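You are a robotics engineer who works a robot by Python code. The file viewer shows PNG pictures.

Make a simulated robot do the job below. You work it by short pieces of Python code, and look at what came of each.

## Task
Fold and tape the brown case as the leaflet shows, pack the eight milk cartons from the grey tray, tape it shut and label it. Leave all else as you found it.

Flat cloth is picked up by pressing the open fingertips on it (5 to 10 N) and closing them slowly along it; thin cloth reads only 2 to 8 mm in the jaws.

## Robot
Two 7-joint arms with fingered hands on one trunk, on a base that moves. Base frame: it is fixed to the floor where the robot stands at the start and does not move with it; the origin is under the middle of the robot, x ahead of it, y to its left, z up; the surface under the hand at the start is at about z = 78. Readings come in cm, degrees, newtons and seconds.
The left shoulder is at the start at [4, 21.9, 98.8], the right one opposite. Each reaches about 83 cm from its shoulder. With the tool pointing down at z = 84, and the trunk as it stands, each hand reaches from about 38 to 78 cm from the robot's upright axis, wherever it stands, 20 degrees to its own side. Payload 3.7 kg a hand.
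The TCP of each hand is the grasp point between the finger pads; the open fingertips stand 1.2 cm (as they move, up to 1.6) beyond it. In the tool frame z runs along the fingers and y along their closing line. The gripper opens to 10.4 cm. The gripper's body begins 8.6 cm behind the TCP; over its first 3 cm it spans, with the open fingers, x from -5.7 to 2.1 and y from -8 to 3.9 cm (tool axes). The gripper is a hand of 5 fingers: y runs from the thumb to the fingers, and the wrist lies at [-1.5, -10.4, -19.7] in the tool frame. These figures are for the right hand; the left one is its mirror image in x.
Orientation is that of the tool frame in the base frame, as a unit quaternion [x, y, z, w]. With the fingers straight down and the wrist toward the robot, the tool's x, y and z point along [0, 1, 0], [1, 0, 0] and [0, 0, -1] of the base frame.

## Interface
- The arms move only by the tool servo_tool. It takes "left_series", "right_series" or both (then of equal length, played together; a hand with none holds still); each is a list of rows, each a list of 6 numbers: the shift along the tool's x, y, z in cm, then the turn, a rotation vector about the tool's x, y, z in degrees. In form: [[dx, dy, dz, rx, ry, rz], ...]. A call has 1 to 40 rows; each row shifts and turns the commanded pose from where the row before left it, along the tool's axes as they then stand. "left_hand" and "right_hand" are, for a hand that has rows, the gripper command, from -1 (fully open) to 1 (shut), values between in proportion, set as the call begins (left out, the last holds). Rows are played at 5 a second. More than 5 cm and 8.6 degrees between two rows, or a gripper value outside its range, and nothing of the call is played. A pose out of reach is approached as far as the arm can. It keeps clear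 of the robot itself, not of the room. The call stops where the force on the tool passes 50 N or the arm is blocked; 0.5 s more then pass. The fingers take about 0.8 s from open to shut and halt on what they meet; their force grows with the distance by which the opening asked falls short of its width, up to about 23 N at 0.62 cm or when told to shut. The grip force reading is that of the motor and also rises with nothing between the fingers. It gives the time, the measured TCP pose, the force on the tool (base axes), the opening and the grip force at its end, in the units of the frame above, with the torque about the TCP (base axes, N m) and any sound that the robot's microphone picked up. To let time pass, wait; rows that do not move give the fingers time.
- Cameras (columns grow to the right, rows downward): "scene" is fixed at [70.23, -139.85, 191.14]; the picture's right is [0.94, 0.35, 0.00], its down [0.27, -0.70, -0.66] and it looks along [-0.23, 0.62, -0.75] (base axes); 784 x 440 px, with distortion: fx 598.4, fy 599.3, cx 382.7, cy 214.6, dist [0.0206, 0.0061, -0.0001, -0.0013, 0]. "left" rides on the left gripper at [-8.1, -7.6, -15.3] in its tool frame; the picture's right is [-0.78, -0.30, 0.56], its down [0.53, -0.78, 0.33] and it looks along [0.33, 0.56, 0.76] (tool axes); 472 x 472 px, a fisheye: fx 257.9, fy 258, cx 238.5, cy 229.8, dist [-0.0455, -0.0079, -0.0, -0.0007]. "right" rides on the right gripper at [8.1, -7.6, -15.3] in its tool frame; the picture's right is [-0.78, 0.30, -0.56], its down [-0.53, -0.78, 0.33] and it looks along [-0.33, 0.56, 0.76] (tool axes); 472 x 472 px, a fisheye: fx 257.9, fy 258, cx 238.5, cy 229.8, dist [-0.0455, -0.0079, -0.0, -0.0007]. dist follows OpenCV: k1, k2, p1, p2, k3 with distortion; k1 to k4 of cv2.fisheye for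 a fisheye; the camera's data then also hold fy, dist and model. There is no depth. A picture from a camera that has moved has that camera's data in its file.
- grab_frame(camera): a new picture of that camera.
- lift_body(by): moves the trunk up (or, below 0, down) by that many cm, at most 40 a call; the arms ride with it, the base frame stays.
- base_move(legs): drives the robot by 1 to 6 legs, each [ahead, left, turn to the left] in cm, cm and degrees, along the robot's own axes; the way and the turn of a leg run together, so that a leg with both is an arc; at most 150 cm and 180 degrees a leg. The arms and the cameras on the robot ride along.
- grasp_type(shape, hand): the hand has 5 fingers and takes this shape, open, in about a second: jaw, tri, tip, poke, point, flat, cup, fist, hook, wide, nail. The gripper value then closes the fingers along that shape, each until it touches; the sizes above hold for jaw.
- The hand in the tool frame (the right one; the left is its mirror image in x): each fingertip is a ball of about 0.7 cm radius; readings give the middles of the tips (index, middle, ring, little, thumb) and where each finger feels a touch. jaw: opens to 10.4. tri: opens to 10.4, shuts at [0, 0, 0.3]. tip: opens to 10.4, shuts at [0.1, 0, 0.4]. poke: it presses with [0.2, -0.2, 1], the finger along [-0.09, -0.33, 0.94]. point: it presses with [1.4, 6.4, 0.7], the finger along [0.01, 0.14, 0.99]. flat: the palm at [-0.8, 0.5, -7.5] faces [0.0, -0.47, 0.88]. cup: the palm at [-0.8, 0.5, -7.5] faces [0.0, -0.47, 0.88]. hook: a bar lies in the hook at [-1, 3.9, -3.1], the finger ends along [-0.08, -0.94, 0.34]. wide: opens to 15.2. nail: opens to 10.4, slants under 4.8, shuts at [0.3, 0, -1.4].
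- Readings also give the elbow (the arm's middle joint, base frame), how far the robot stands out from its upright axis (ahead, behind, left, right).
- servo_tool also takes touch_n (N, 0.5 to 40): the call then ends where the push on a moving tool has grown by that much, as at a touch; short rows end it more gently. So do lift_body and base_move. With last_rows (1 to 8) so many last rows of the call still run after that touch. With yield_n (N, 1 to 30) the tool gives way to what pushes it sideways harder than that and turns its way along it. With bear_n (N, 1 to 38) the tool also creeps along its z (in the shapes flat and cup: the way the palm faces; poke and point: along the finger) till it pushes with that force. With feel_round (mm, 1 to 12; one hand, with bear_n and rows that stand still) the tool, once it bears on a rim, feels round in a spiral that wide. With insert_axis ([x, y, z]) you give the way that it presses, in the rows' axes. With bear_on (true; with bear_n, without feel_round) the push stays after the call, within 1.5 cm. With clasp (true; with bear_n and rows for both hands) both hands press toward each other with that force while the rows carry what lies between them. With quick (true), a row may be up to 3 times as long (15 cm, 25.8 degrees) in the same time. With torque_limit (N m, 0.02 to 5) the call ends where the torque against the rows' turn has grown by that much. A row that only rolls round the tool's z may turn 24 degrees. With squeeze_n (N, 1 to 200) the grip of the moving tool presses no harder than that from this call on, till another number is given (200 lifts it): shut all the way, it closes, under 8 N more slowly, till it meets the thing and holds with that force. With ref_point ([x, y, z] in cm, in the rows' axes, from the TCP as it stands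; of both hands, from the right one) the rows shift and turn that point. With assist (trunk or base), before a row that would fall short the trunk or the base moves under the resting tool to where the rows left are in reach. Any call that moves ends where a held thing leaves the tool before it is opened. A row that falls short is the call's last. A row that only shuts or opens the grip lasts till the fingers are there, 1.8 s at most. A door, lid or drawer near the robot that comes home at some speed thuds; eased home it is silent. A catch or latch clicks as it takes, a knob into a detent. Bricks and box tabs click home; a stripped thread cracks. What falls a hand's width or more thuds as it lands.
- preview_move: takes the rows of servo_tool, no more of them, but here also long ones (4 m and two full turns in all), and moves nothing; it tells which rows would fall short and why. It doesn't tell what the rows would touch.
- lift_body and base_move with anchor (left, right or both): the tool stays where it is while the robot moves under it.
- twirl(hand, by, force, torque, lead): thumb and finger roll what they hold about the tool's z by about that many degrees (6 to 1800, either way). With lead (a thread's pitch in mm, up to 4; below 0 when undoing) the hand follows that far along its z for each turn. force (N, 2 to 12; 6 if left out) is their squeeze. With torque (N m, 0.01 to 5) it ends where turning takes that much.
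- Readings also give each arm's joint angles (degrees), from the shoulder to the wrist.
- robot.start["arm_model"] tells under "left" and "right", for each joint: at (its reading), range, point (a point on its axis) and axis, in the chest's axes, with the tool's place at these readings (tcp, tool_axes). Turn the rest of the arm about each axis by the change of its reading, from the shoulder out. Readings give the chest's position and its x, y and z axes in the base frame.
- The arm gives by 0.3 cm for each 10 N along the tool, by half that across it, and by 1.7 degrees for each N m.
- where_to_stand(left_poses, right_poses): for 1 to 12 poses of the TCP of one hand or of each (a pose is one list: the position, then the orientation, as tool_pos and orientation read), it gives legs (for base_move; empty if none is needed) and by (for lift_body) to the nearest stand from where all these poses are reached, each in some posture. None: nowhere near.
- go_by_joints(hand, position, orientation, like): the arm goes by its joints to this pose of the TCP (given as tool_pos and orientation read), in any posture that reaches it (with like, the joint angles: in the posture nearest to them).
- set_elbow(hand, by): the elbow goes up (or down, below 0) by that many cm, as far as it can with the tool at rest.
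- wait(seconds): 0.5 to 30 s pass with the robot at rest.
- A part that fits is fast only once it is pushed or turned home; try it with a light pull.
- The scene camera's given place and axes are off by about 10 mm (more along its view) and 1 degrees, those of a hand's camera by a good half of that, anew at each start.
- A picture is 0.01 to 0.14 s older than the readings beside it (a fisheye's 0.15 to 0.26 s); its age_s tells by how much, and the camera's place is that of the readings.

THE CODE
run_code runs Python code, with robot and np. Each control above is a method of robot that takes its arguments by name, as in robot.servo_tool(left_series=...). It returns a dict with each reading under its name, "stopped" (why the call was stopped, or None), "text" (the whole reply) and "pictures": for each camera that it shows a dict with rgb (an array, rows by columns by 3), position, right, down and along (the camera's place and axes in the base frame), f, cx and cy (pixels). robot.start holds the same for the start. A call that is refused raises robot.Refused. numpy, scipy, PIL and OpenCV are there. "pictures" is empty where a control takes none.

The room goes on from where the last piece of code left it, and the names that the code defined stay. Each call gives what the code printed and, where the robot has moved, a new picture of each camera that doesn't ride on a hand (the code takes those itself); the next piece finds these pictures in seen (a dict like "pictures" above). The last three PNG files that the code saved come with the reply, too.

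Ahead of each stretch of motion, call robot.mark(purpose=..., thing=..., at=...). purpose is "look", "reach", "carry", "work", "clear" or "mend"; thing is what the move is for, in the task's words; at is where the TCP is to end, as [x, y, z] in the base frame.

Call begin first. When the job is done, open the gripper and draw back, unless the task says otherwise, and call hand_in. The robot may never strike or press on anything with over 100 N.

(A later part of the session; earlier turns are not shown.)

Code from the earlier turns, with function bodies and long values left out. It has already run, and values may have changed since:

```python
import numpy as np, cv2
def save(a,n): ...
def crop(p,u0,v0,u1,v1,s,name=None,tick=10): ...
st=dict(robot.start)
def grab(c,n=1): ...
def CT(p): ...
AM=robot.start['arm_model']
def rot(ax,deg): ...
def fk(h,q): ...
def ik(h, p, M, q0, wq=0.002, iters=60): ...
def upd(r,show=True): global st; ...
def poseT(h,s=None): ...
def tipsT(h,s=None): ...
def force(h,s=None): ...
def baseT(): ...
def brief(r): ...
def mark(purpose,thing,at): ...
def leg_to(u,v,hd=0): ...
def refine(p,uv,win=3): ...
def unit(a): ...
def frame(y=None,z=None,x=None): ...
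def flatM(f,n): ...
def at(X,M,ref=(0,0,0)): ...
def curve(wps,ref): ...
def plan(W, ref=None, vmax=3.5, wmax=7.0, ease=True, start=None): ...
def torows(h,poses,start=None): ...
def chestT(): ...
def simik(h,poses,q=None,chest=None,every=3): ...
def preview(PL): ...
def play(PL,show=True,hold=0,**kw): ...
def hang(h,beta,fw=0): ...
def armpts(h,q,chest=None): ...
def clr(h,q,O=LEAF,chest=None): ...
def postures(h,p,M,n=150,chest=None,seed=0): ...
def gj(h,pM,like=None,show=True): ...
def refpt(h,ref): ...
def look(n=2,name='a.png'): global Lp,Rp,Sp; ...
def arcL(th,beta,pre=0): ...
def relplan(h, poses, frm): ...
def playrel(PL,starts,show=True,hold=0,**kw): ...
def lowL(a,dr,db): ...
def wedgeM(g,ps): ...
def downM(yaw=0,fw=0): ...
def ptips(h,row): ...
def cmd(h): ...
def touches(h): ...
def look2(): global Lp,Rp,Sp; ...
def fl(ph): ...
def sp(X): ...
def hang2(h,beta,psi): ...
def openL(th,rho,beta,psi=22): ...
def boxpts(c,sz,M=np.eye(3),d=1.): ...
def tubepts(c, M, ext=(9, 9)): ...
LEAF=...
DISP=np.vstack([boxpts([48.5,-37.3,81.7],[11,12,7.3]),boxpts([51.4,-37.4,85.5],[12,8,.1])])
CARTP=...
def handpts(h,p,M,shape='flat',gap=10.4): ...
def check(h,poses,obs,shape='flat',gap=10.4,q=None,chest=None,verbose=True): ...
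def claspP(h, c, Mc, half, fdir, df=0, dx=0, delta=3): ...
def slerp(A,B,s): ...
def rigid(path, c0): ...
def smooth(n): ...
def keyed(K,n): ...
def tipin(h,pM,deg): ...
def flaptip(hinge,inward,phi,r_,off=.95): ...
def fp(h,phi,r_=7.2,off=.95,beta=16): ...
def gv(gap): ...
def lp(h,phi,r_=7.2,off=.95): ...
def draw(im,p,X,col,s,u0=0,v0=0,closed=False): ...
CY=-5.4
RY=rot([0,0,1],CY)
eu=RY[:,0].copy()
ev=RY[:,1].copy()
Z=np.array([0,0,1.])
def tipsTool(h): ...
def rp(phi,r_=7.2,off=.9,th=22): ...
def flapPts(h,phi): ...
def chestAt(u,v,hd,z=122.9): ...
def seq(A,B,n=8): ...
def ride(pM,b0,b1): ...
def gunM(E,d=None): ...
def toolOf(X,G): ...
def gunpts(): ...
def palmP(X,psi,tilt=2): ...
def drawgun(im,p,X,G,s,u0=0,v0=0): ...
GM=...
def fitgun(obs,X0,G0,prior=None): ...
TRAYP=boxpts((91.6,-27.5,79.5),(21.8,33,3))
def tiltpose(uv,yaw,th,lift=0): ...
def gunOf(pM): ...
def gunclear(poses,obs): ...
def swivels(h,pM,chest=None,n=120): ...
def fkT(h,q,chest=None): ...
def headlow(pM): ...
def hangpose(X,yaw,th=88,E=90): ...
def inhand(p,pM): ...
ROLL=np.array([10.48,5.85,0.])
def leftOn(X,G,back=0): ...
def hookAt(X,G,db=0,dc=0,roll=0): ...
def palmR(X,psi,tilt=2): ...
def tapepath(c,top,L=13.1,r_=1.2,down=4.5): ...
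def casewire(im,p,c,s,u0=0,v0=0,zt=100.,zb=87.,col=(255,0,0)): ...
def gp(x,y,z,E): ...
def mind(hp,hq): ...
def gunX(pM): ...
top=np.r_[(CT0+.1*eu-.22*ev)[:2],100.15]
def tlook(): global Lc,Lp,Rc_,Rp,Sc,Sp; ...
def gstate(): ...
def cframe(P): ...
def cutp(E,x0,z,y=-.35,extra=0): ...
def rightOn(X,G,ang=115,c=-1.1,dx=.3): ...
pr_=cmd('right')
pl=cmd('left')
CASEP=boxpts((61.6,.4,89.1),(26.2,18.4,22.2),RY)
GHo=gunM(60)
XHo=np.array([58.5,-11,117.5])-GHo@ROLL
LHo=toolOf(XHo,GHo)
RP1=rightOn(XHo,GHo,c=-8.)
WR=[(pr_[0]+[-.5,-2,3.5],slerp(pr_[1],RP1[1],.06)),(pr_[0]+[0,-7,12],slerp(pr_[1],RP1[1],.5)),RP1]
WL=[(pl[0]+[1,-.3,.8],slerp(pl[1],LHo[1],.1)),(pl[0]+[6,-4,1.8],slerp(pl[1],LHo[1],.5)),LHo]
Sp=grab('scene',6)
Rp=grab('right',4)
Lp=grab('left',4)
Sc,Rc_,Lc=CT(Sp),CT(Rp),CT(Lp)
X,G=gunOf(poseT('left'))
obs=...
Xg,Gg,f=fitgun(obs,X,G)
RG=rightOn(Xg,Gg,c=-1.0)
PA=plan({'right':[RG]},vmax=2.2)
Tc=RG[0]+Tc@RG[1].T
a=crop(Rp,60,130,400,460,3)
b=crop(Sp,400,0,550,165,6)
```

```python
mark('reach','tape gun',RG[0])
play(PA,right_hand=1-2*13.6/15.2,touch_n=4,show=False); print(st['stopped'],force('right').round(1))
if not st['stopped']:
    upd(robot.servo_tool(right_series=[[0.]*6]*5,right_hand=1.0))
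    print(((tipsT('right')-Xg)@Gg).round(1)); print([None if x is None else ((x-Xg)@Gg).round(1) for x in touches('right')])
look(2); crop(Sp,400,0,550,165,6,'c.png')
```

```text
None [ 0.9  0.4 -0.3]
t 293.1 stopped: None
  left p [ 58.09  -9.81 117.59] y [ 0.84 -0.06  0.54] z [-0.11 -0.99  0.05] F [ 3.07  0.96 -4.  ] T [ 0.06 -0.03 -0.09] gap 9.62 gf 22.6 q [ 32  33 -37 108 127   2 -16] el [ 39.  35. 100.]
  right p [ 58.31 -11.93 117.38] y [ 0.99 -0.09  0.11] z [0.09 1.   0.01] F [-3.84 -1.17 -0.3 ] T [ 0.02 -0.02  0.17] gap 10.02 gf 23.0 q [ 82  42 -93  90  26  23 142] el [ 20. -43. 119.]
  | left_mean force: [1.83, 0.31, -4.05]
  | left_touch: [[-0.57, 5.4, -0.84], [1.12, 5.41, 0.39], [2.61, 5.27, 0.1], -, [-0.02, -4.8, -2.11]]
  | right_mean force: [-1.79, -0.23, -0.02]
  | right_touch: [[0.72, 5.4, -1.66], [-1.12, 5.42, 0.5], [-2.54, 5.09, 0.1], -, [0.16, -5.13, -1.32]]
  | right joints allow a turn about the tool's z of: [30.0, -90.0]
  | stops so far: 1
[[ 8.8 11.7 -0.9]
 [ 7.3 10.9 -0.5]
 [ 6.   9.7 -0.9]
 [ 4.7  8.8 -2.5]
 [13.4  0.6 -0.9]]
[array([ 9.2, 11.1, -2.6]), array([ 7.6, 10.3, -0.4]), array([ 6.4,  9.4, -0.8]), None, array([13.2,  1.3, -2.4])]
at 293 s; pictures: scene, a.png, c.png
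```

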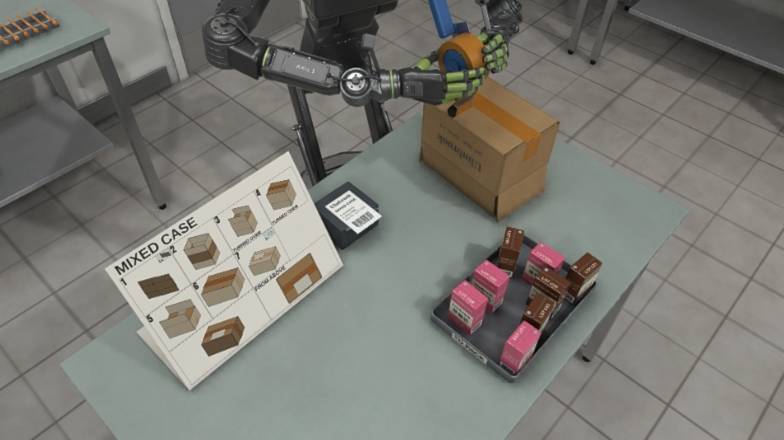

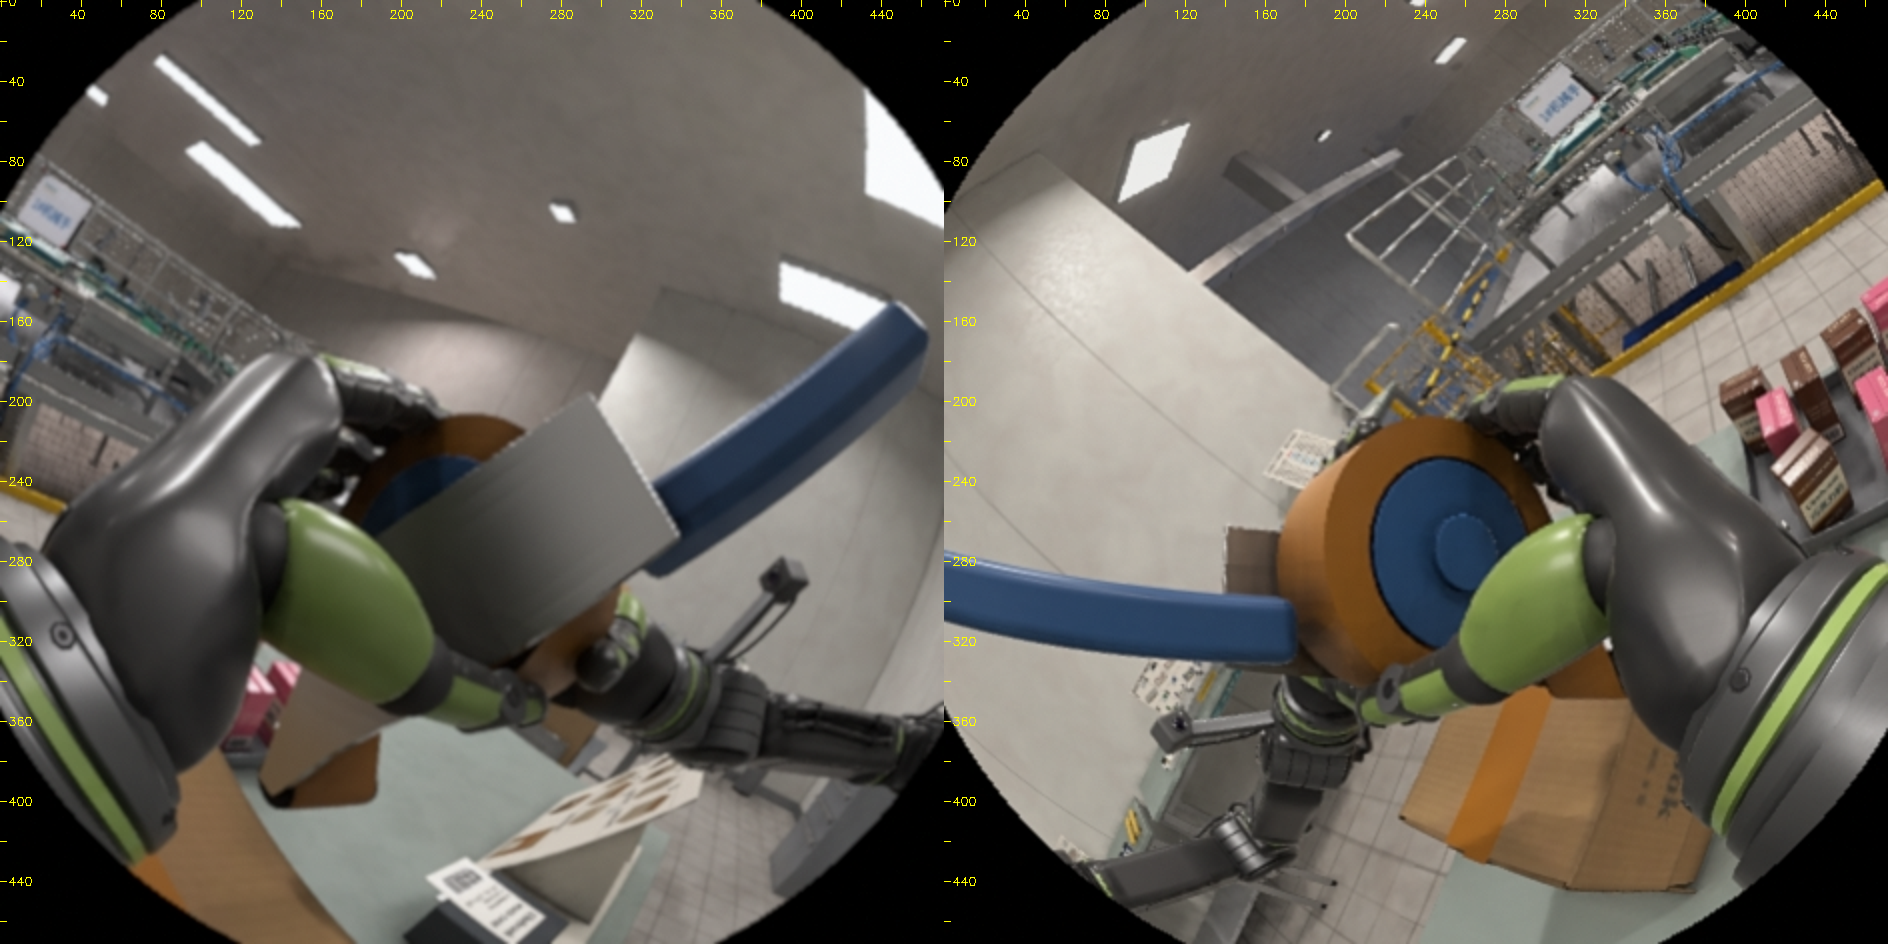

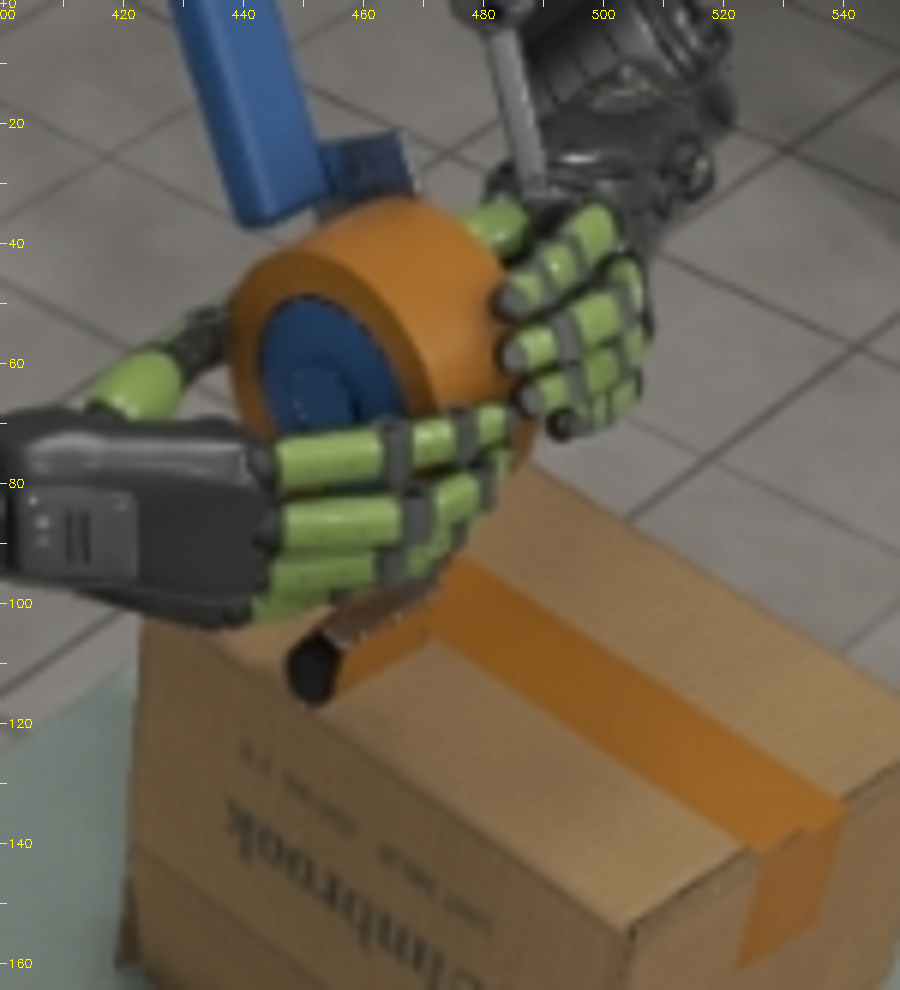

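```python
p0,M0=cmd('left'); zt=M0[:,2]
MLc=flatM([.25,0,-1],-ev)
rows=[(p0,M0),(p0,M0),(p0-.4*zt,M0)]+plan({'left':[(p0-5*zt,M0),(p0-11*zt+[0,0,-.5],slerp(M0,MLc,.25))]},start={'left':(p0-.4*zt,M0)},vmax=3)['left']
mark('clear','tape gun',rows[-1][0])
play({'left':rows},left_hand=-1.0)
assert not st['stopped']
look(2); crop(Sp,400,0,550,165,6,'c.png')
```

```text
t 297.0 stopped: None
  left p [ 59.27   1.07 116.85] y [0.99 0.01 0.11] z [ 0.02 -1.   -0.04] F [-0.42  0.48 -0.1 ] T [-0.01  0.03 -0.02] gap 15.2 gf 0.0 q [ 51  68 -62 126 161  23  -4] el [ 39.  49. 115.]
  right p [ 58.46 -11.77 117.21] y [ 0.99 -0.1   0.11] z [0.1 1.  0. ] F [ 0.38 -0.38  0.7 ] T [-0.06 -0.01 -0.02] gap 10.04 gf 23.6 q [ 82  42 -93  90  26  22 142] el [ 19. -43. 119.]
  | right_touch: [[0.65, 5.39, -1.6], [-1.27, 5.51, 0.34], [-2.62, 4.95, 0.15], -, [-0.02, -5.17, -1.31]]
  | left joints allow a turn about the tool's z of: [20.0, 0.0]
  | stops so far: 1
at 297 s; pictures: scene, a.png, c.png
```

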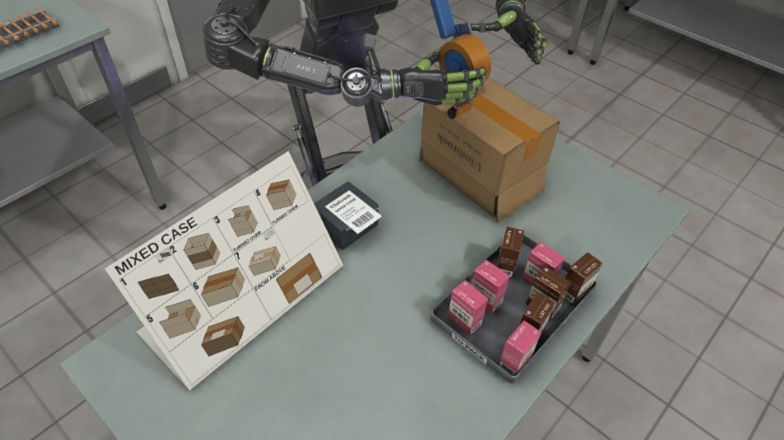

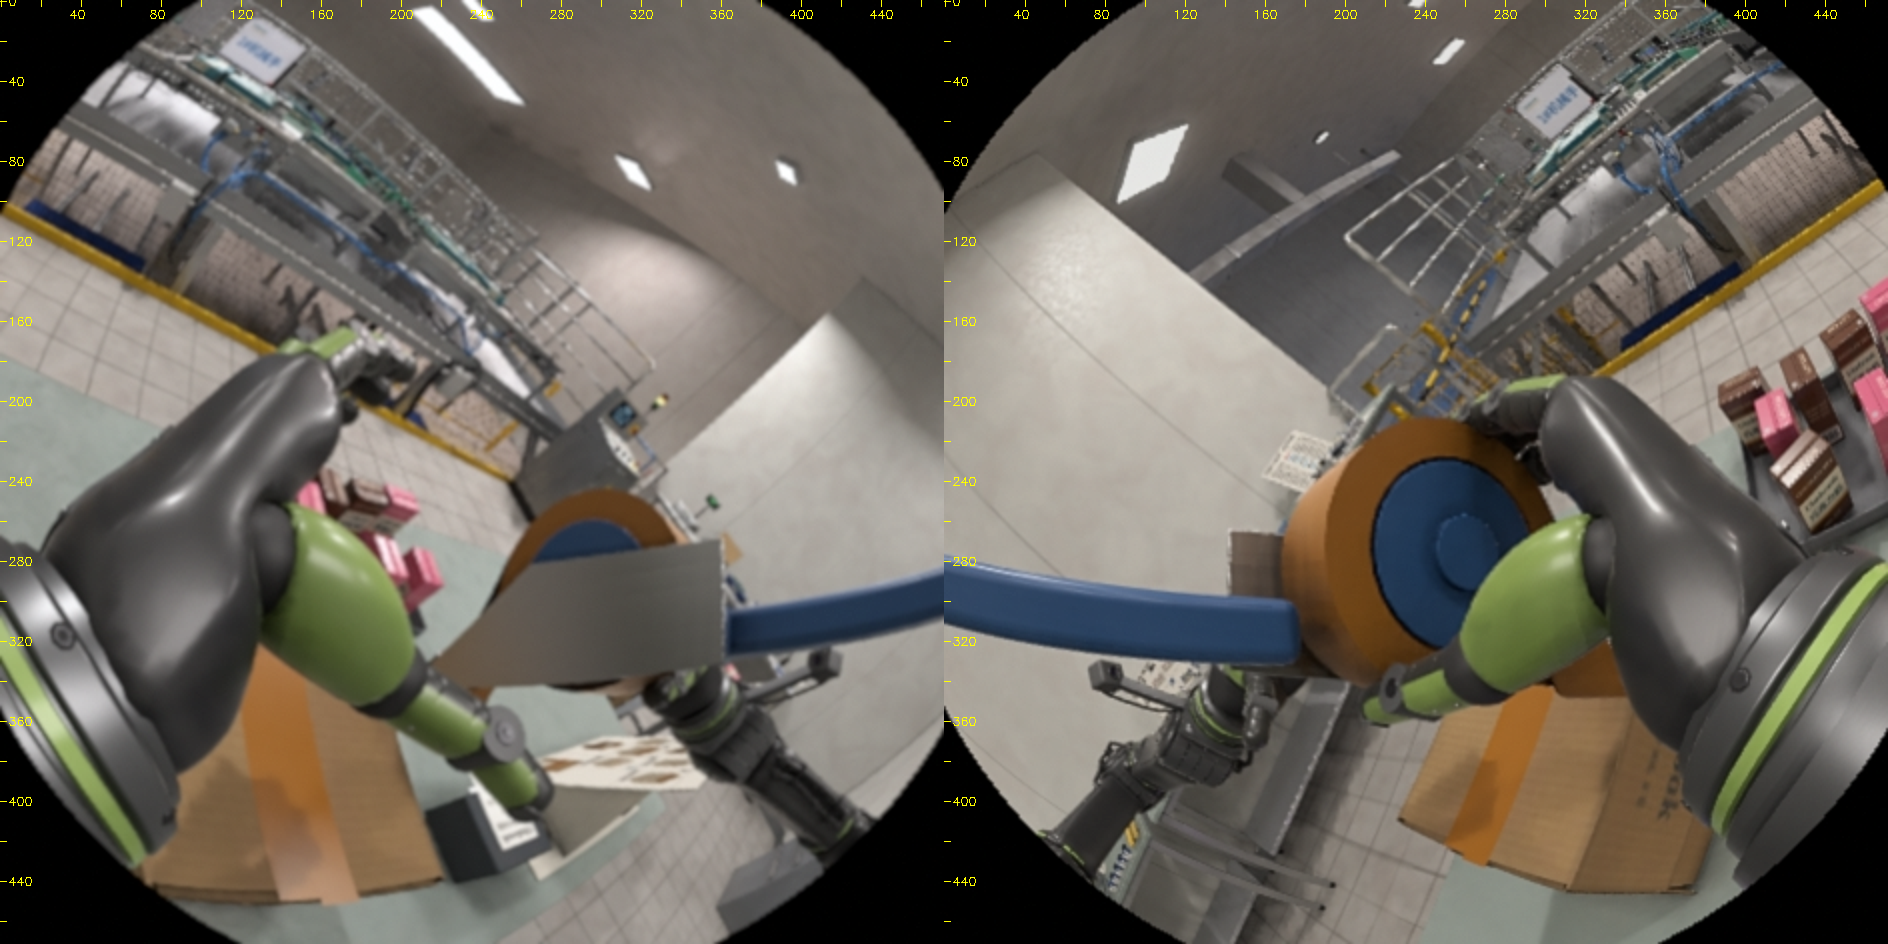

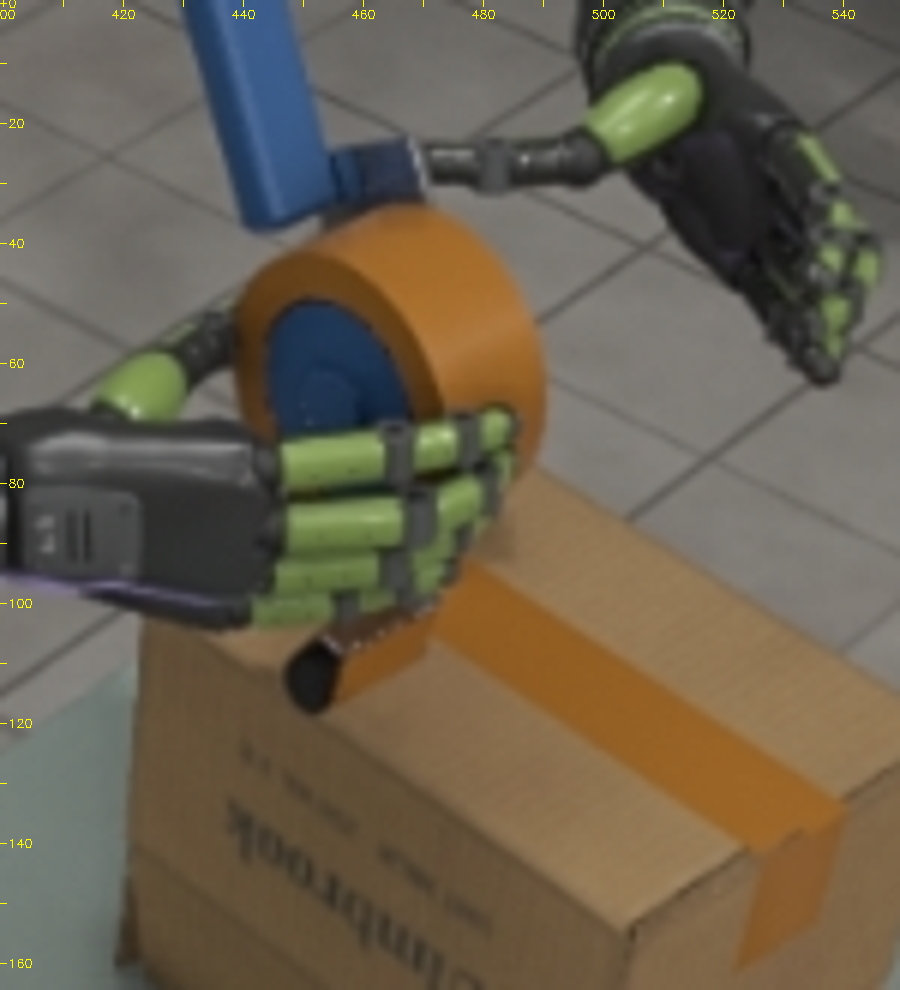

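```python
tlook()
```

```text
at 297 s; pictures: a.png
```

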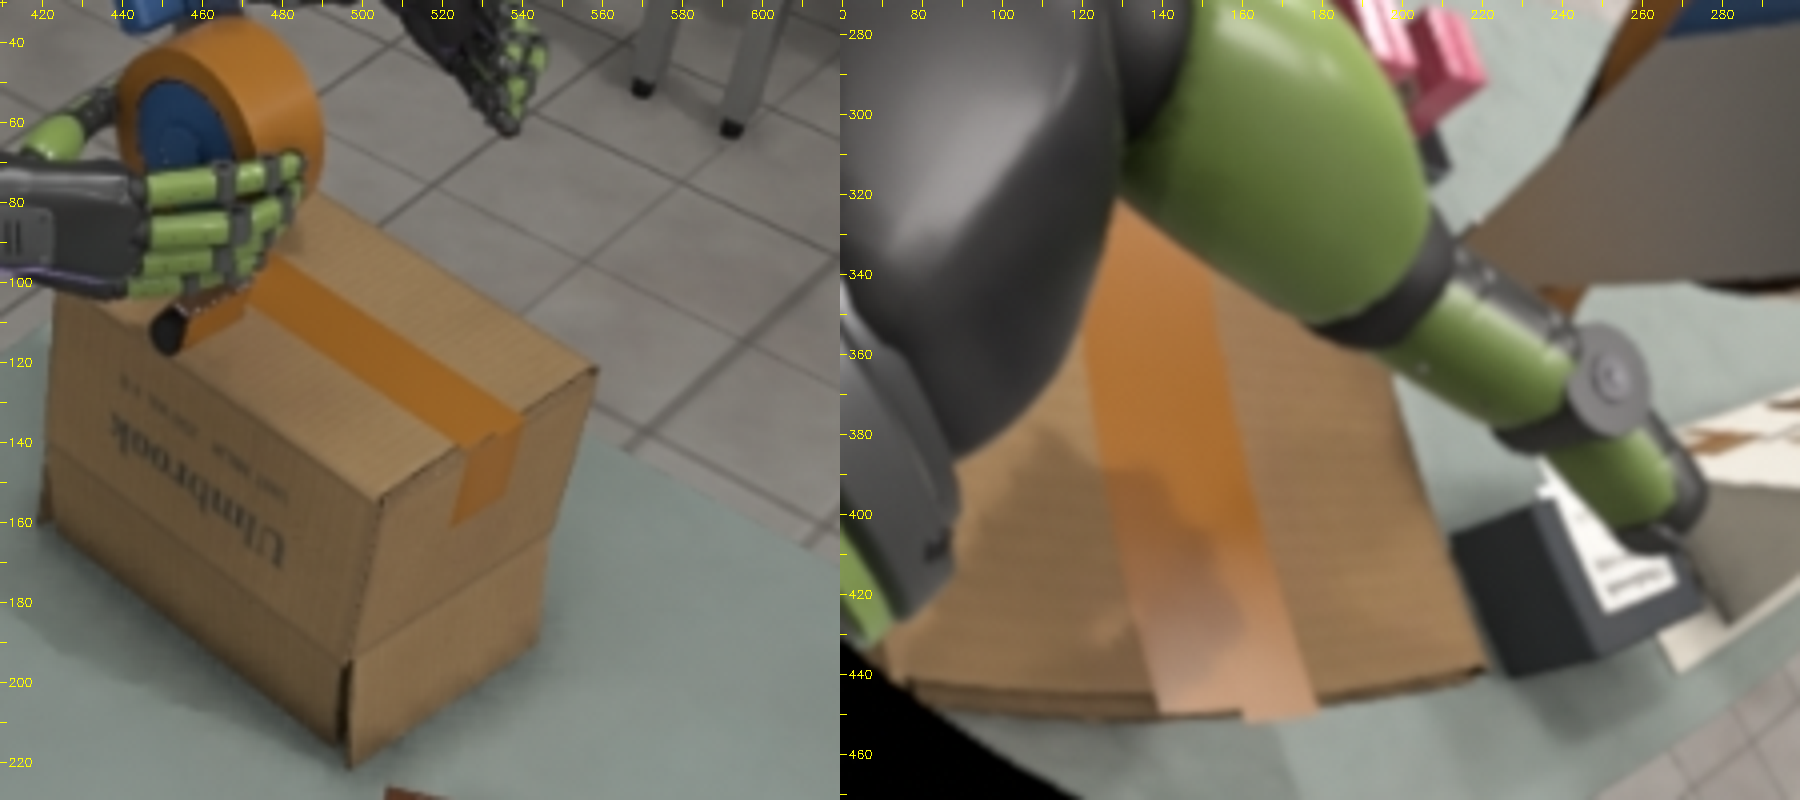

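```python
look(3)
print(GM, Xg, Gg, ROLL)
```

```text
{'roller': (0, 0, -2.6), 'hub': (10.48, 5.85, -2.7), 'tail': (28.95, 3.3, -1.25), 'hhead': (16.6, 3.39, -1.55), 'pc1': (17.8, 7.2, 2.7), 'pc2': (17.75, 2.1, 2.8), 'blade': (1.0, 2.38, -2.5), 'rollerB': (0, 0, 2.6), 'tailc': (29.1, 3.3, 0.1), 'disc': (10.48, 5.85, -2.5), 'pc1o': (17.8, 7.2, 3.1), 'pc2o': (17.75, 2.1, 3.1)} [ 58.98 -10.92 105.03] [[-0.52  0.85  0.1 ]
 [ 0.05 -0.09  0.99]
 [ 0.86  0.52  0.01]] [10.48  5.85  0.  ]
at 297 s; pictures: a.png
```

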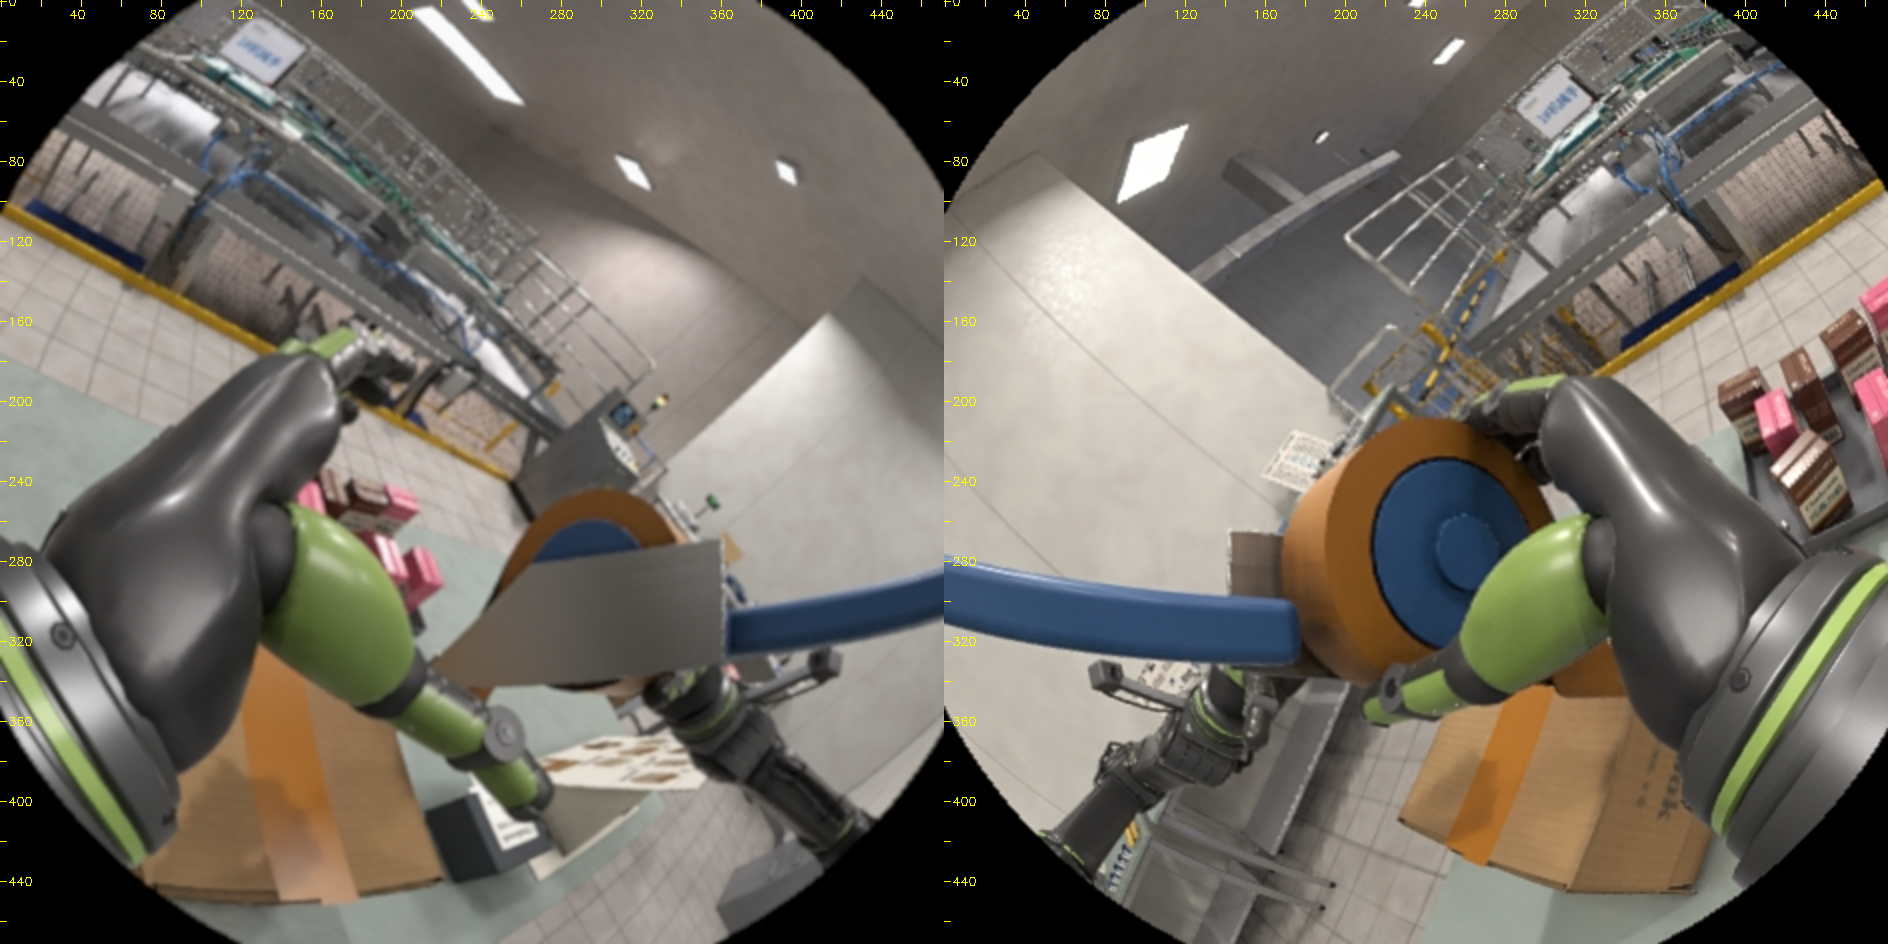

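```python
Sc,Rc_,Lc=CT(Sp),CT(Rp),CT(Lp)
a=crop(Lp,150,200,472,472,3,tick=20); drawgun(a,Lc,Xg,Gg,3,150,200)
b=crop(Rp,0,200,322,472,3,tick=20); drawgun(b,Rc_,Xg,Gg,3,0,200)
save(np.hstack([a,b]),'a.png')
c=crop(Sp,0,0,784,440,2,tick=20); drawgun(c,Sc,Xg,Gg,2); casewire(c,Sc,np.array([61,-.7]),2); save(c,'b.png')
print(eu,ev,CY,top, cmd('right'), poseT('right'))
```

```text
[ 1.   -0.09  0.  ] [0.09 1.   0.  ] -5.4 [ 62.28   0.87 100.15] (array([ 58.43, -11.94, 117.32]), array([[-0.11,  0.99,  0.1 ],
       [ 0.01, -0.1 ,  0.99],
       [ 0.99,  0.11,  0.01]])) (array([ 58.46, -11.77, 117.21]), array([[-0.11,  0.99,  0.1 ],
       [ 0.01, -0.1 ,  1.  ],
       [ 0.99,  0.11,  0.  ]]))
at 297 s; pictures: scene, a.png, b.png
```

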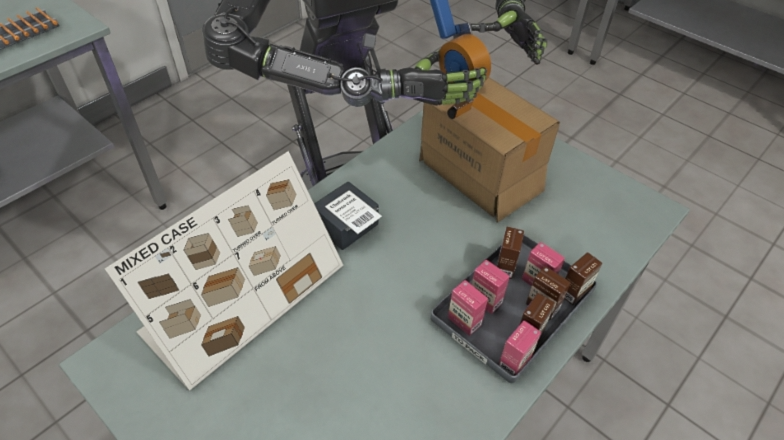

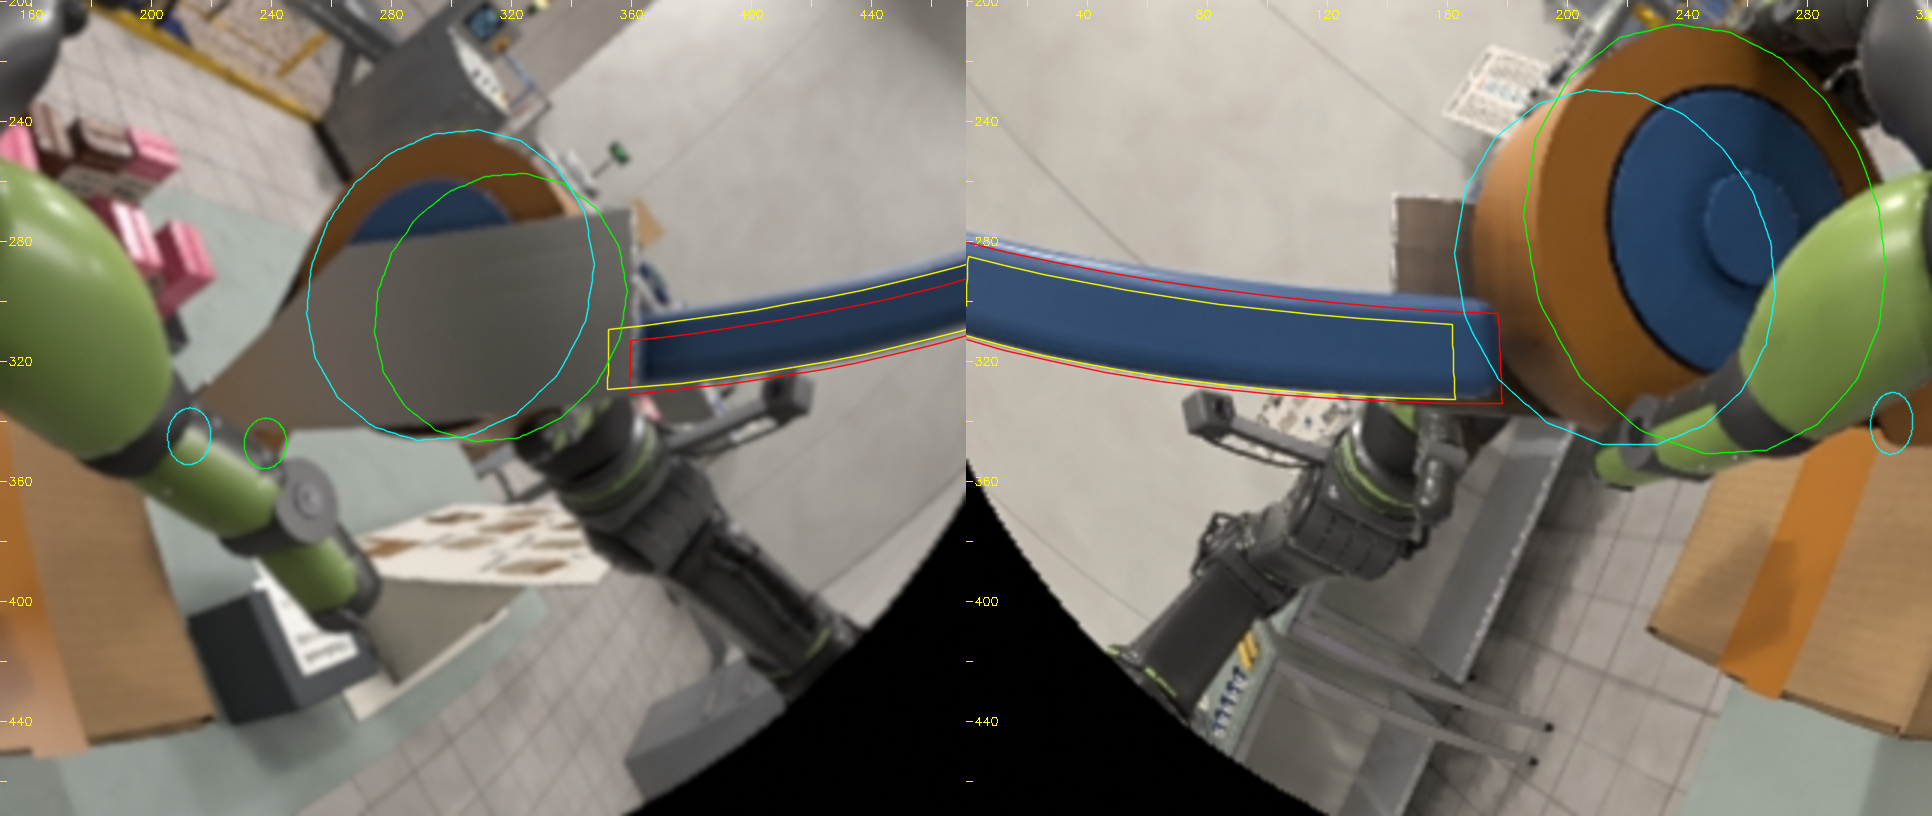

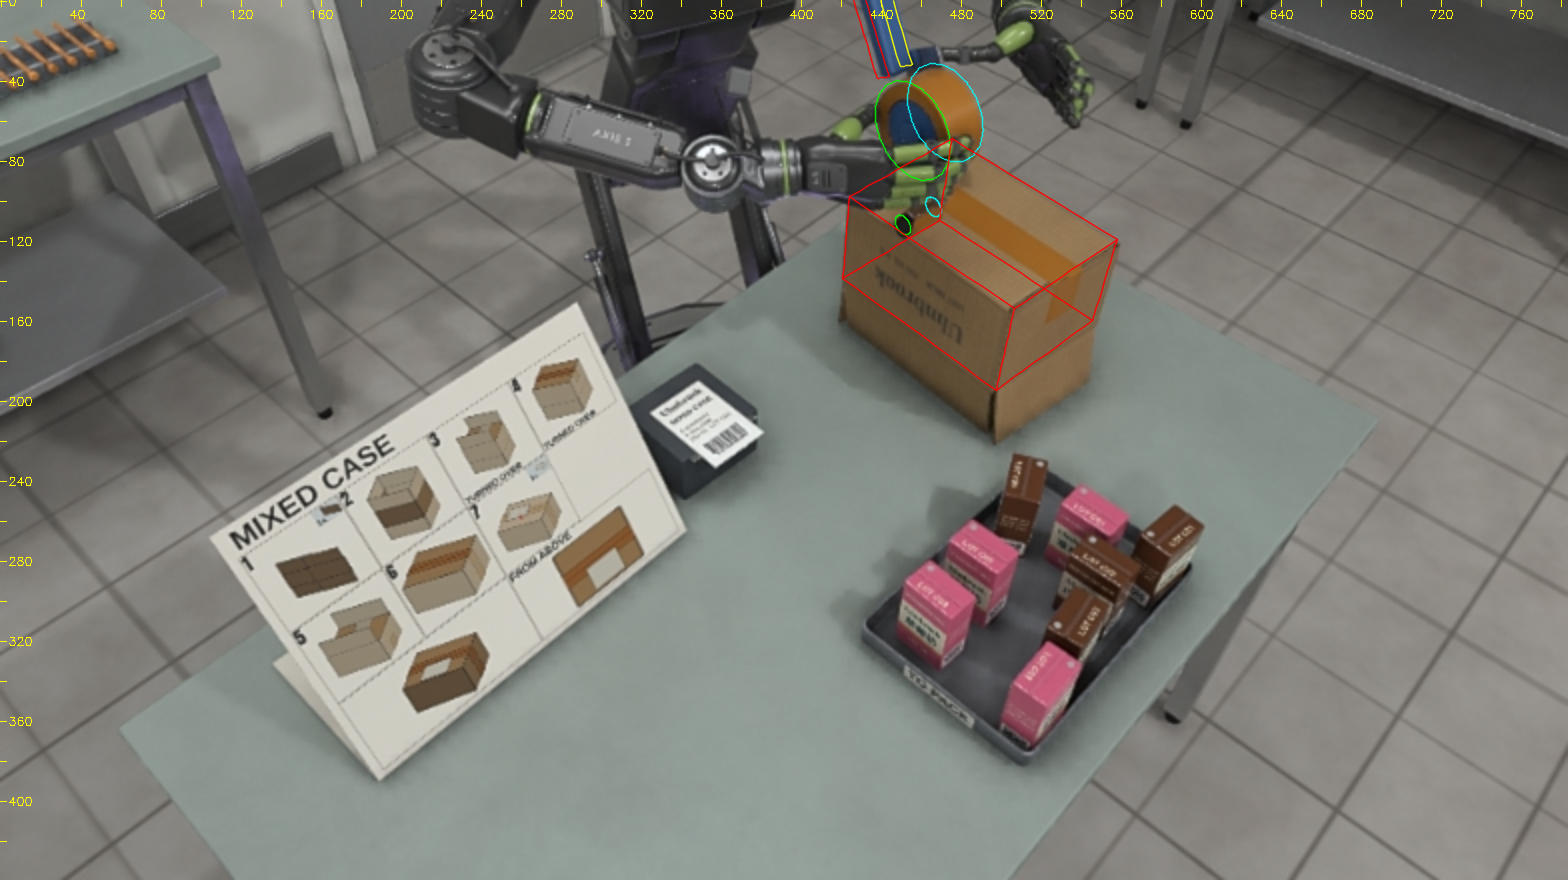

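```python
p_,M_=poseT('right'); GOFF=(Gg.T@(p_-Xg),Gg.T@M_); print(GOFF)
print(np.array(AM['left']['range']))
CC=np.array([61.0,-0.7,93.55]); CYAW=-6.
CASEP=boxpts([61,-.7,89.05],[26.2,18.4,22.1],rot(Z,CYAW))
b0=baseT(); b1=np.array([7.8,3,2.]); ch1=chestAt(*b1); print(chestT(), b0)
Gd=frame(x=[0,1,0],z=[0,0,-1]); print(Gd)
Xd=np.array([69.5,-38,81.1])-Gd@ROLL
TD=toolOf(Xd,Gd); print(TD)
r0=cmd('right'); l0=ride(cmd('left'),b0,b1); print(l0)
qr=simik('right',[r0]*3,chest=ch1)
RW=[(np.array([61,-21,116.]),slerp(r0[1],TD[1],.22)),(np.array([66.5,-33,104.]),slerp(r0[1],TD[1],.72)),(TD[0]+[0,0,8],TD[1]),(TD[0]+[0,0,1.5],TD[1])]
Mc=rot(Z,CYAW)
def fd(a,Mc=np.eye(3)): return Mc@np.array([np.sin(np.radians(a)),0,-np.cos(np.radians(a))])
for a0 in(-15,-5,5):
    LC=claspP('left',CC,Mc,13.5,fd(a0,Mc),delta=-2)
    LW=[(l0[0]+(LC[0]-l0[0])*.3+[0,3,4],slerp(l0[1],LC[1],.35)),(l0[0]+(LC[0]-l0[0])*.7+[0,3,3],slerp(l0[1],LC[1],.8)),(LC[0]+[0,1,1],LC[1]),LC]
    PL=plan({'left':LW,'right':RW},start={'left':l0,'right':r0})
    print(a0,LC[0],len(PL['left']))
    ql=check('left',PL['left'],{'case':CASEP},chest=ch1)
check('right',PL['right'],{'case':CASEP,'leaf':LEAF,'disp':DISP,'cart':CARTP},shape='wide',gap=11,q=qr,chest=ch1)
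print(gunclear(PL['right'],{'case':CASEP,'leaf':LEAF,'disp':DISP,'cart':CARTP,'tray':TRAYP}))
simik('left',PL['left'],chest=ch1); simik('right',PL['right'],q=qr,chest=ch1)
```

```text
(array([10.65,  5.94, -0.82]), array([[ 0.91, -0.42, -0.  ],
       [ 0.42,  0.91, -0.  ],
       [ 0.  ,  0.  ,  1.  ]]))
[[ -66.  170.]
 [ -23.  147.]
 [-147.  147.]
 [   2.  144.]
 [-164.  164.]
 [-115.  115.]
 [-172.  172.]]
(array([  7.59,   6.27, 122.84]), array([[ 0.94,  0.35,  0.  ],
       [-0.35,  0.94, -0.  ],
       [-0.  , -0.  ,  1.  ]])) [  7.05   6.45 -20.5 ]
[[ 0.  1.  0.]
 [ 1. -0.  0.]
 [ 0.  0. -1.]]
(array([ 69.59, -37.83,  81.92]), array([[ 0.42,  0.91, -0.  ],
       [ 0.91, -0.42, -0.  ],
       [-0.  , -0.  , -1.  ]]))
(array([ 58.07,  17.85, 116.68]), array([[ 0.08,  0.91,  0.4 ],
       [ 0.08,  0.39, -0.92],
       [-0.99,  0.11, -0.04]]))
right 0 [ 54  73 -65 114  39  11 123] err 0.0 el [ 23. -48. 117.] wr [ 46. -31. 115.]
right 2 [ 54  73 -65 114  39  11 123] err 0.0 el [ 23. -48. 117.] wr [ 46. -31. 115.]
-15 [63.58  6.97 97.42] 21
left n 21 ik err 3.6 margin 0 q [  96    9 -130   45  156  -76  102] el [ 42.  30. 125.] {'hand-case': (4.0, 20)}
-5 [62.88  7.04 97.67] 20
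left n 20 ik err 3.5 margin 0 q [ 101   16 -130   63  150  -59  104] el [ 41.  34. 128.] {'hand-case': (4.0, 19)}
5 [62.15  7.12 97.79] 20
left n 20 ik err 3.3 margin 0 q [ 105   21 -132   77  143  -43  107] el [ 40.  36. 130.] {'hand-case': (4.0, 19)}
right n 20 ik err 7.2 margin 0 q [  87   42 -147   51  -23   11  172] el [ 38. -38. 120.] {'hand-disp': (5.8, 18), 'hand-cart': (4.8, 19), 'hand-table': (4.3, 19)}
{'case': (3.8, 0), 'leaf': (6.3, 19), 'disp': (6.9, 19), 'cart': (5.6, 19), 'tray': (5.7, 19)}
left 0 [ 64  69 -75 126 164  25  -1] err 0.0 el [ 22.  54. 117.] wr [ 41.  32. 116.]
left 3 [ 132   56 -147  124  164   23   38] err 0.3 el [ 25.  51. 134.] wr [ 42.  32. 121.]
left 6 [ 131   49 -147  112  164    1   53] err 2.9 el [ 28.  49. 136.] wr [ 47.  33. 122.]
left 9 [ 133   38 -147  107  125  -17  111] err 0.0 el [ 30.  45. 139.] wr [ 50.  29. 124.]
left 12 [ 120   34 -137   95  135  -32  108] err 0.0 el [ 35.  42. 135.] wr [ 55.  26. 122.]
left 15 [ 109   25 -132   81  142  -43  106] err 0.0 el [ 39.  38. 131.] wr [ 60.  23. 118.]
left 18 [ 105   21 -132   77  143  -43  107] err 0.0 el [ 40.  36. 130.] wr [ 60.  21. 116.]
left 19 [ 105   21 -132   77  143  -43  107] err 0.0 el [ 40.  36. 130.] wr [ 60.  20. 116.]
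right 0 [ 59  75 -70 113  36  11 128] err 0.0 el [ 23. -48. 119.] wr [ 46. -31. 115.]
right 3 [  97   80 -105  108    0   14  166] err 0.0 el [ 21. -49. 123.] wr [ 47. -36. 119.]
right 6 [ 134   74 -147   99   -8   19  172] err 1.3 el [ 22. -48. 129.] wr [ 49. -41. 121.]
right 9 [ 127   67 -147   86  -18   23  172] err 3.8 el [ 25. -47. 130.] wr [ 53. -44. 120.]
right 12 [ 117   59 -147   74  -26   24  172] err 5.5 el [ 29. -45. 130.] wr [ 56. -45. 117.]
right 15 [ 103   48 -147   58  -29   22  172] err 7.2 el [ 35. -41. 126.] wr [ 60. -44. 111.]
right 18 [  89   43 -147   52  -24   12  172] err 6.0 el [ 37. -38. 121.] wr [ 60. -42. 103.]
right 19 [  87   42 -147   51  -23   11  172] err 5.8 el [ 38. -38. 120.] wr [ 60. -42. 101.]
at 297 s; pictures: scene
```

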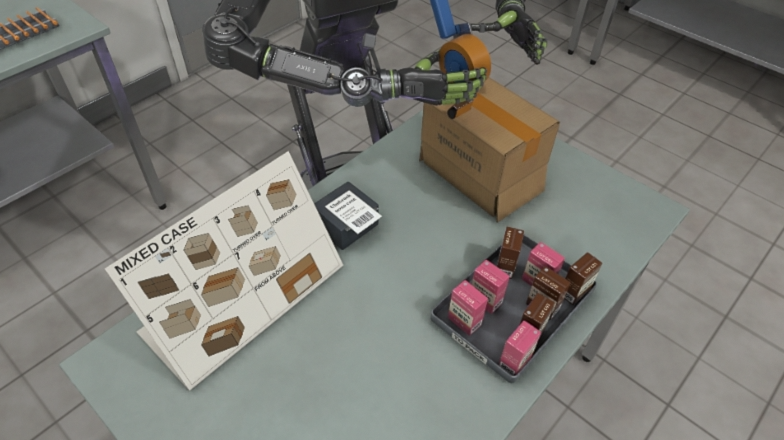

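```python
print(st['right_joint angles'], np.array(AM['right']['range']).T)
print('start'); swivels('right',r0,chest=ch1)
print('end'); swivels('right',TD,chest=ch1)
RC=claspP('right',CC,Mc,13.5,fd(-5,Mc),delta=-2)
print('rclasp'); swivels('right',RC,chest=ch1)
print('lclasp'); swivels('left',claspP('left',CC,Mc,13.5,fd(-5,Mc),delta=-2),chest=ch1)
```

```text
[81.7, 41.6, -92.8, 90.1, 26.1, 22.3, 142.0] [[ -66.  -23. -147.    2. -164. -115. -172.]
 [ 170.  147.  147.  144.  164.  115.  172.]]
start
[-48 125  16 114 -88 -47 -89] [ 29. -44. 134.] 18
[-58 114  33 114 -96 -34 -88] [ 26. -47. 129.] 8
[ 107   71 -127  114 -103  -26  -85] [ 25. -48. 125.] 20
[  73   75  -87  114 -121  -15  -74] [ 24. -48. 120.] 30
[  53   73  -63  114 -143  -10  -55] [ 23. -48. 117.] 21
[  46   72  -55  114 -158   -9  -41] [ 23. -48. 116.] 6
[ 31  67 -36 114 150 -10   8] [ 22. -47. 112.] 14
[ 25  62 -26 114 125 -14  29] [ 22. -46. 110.] 30
[ 19  54 -15 114 108 -22  42] [ 22. -44. 106.] 30
[ 34 -14  40 114  60 -97  33] [ 31. -12.  98.] 9
[ 18  20  12 114  82 -59  47] [ 24. -29.  95.] 30
[ 25   0  26 114  71 -80  41] [ 28. -19.  95.] 23
[-55 117  28 114  86  37  91] [ 27. -46. 130.] 11
[  96   73 -114  114   72   22   97] [ 24. -48. 123.] 30
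[ 68  74 -81 114  55  14 109] [ 23. -48. 119.] 30
[ 51  73 -61 114  34  10 128] [ 23. -48. 117.] 30
[ 45  71 -53 114  19   9 141] [ 23. -48. 116.] 30
[ 39  70 -46 114   2   9 158] [ 22. -48. 114.] 14
[  22   59  -21  114  -64   17 -144] [ 22. -45. 108.] 28
[  39  -18   45  114 -124  102 -150] [ 32.  -9. 100.] 5
[  28   -6   31  114 -113   87 -142] [ 29. -16.  96.] 17
[  19   18   13  114  -99   60 -134] [ 24. -29.  95.] 30
end
[  83   45 -126   63   59  -32   77] [ 36. -39. 119.] 21
[ 64  49 -87  63  47 -44  63] [ 33. -41. 113.] 60
[ 51  47 -63  63  39 -50  53] [ 32. -40. 109.] 61
[ 60 -11  80  63 -42 -48 -35] [ 40. -14. 108.] 12
[ 39  39 -34  63  27 -57  40] [ 30. -37. 104.] 58
[ 52  -8  65  63 -34 -53 -25] [ 38. -15. 104.] 15
[ 38   5  30  63 -13 -62  -3] [ 33. -22.  99.] 28
[ 33  18   7  63   3 -63  14] [ 31. -28.  99.] 41
[  88   43 -136   63 -118   28  -98] [ 37. -38. 121.] 11
[  67   49  -94   63 -131   42 -115] [ 34. -41. 114.] 33
[ 75  -9 109  63 125  36 129] [ 43. -14. 114.] 14
[ 67 -11  94  63 132  43 138] [ 41. -14. 111.] 12
[  55   48  -70   63 -139   48 -124] [ 32. -40. 111.] 25
[  42   42  -42   63 -150   55 -136] [ 31. -38. 106.] 14
[ 52  -8  65  63 146  53 154] [ 38. -15. 104.] 15
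rclasp
[ 112   34 -142   84  151  -46  110] [ 39. -34. 132.] 5
[ 103   41 -125   84  132  -52  121] [ 38. -37. 128.] 22
[  92   45 -106   84  118  -60  128] [ 37. -39. 123.] 41
[ 81  46 -90  84 108 -68 132] [ 37. -39. 120.] 40
[ 69  44 -71  84  98 -77 134] [ 36. -39. 115.] 38
[ 57  39 -50  84  86 -88 134] [ 35. -37. 110.] 27
[  46   27  -26   84   68 -104  130] [ 35. -31. 104.] 11
[  99   43 -117   84  -54   55  -55] [ 38. -38. 126.] 30
[ 75  45 -81  84 -77  72 -47] [ 36. -39. 117.] 43
[ 61  42 -58  84 -90  84 -46] [ 36. -38. 112.] 31
[  49   32  -34   84 -105   98  -48] [ 35. -34. 106.] 17
[  43   22  -18   84 -119  110  -52] [ 35. -29. 103.] 5
lclasp
[ 103   15 -133   63  153  -58  103] [ 41.  33. 128.] 11
[  92   21 -110   63  129  -66  114] [ 41.  36. 124.] 35
[ 83  23 -92  63 112 -74 119] [ 40.  37. 119.] 41
[ 65  18 -54  63  82 -93 121] [ 39.  34. 111.] 22
[  59   12  -38   63   67 -102  118] [ 38.  31. 108.] 13
[  98   19 -122   63  -40   61  -71] [ 41.  35. 126.] 25
[  90   22 -105   63  -56   68  -65] [ 41.  36. 122.] 42
[ 76  22 -77  63 -79  81 -59] [ 40.  36. 116.] 34
[  64   17  -52   63 -100   94  -59] [ 39.  34. 111.] 21
[  56    7  -27   63 -123  107  -65] [ 38.  29. 106.] 8
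at 297 s; pictures: none, as the robot has not moved
```

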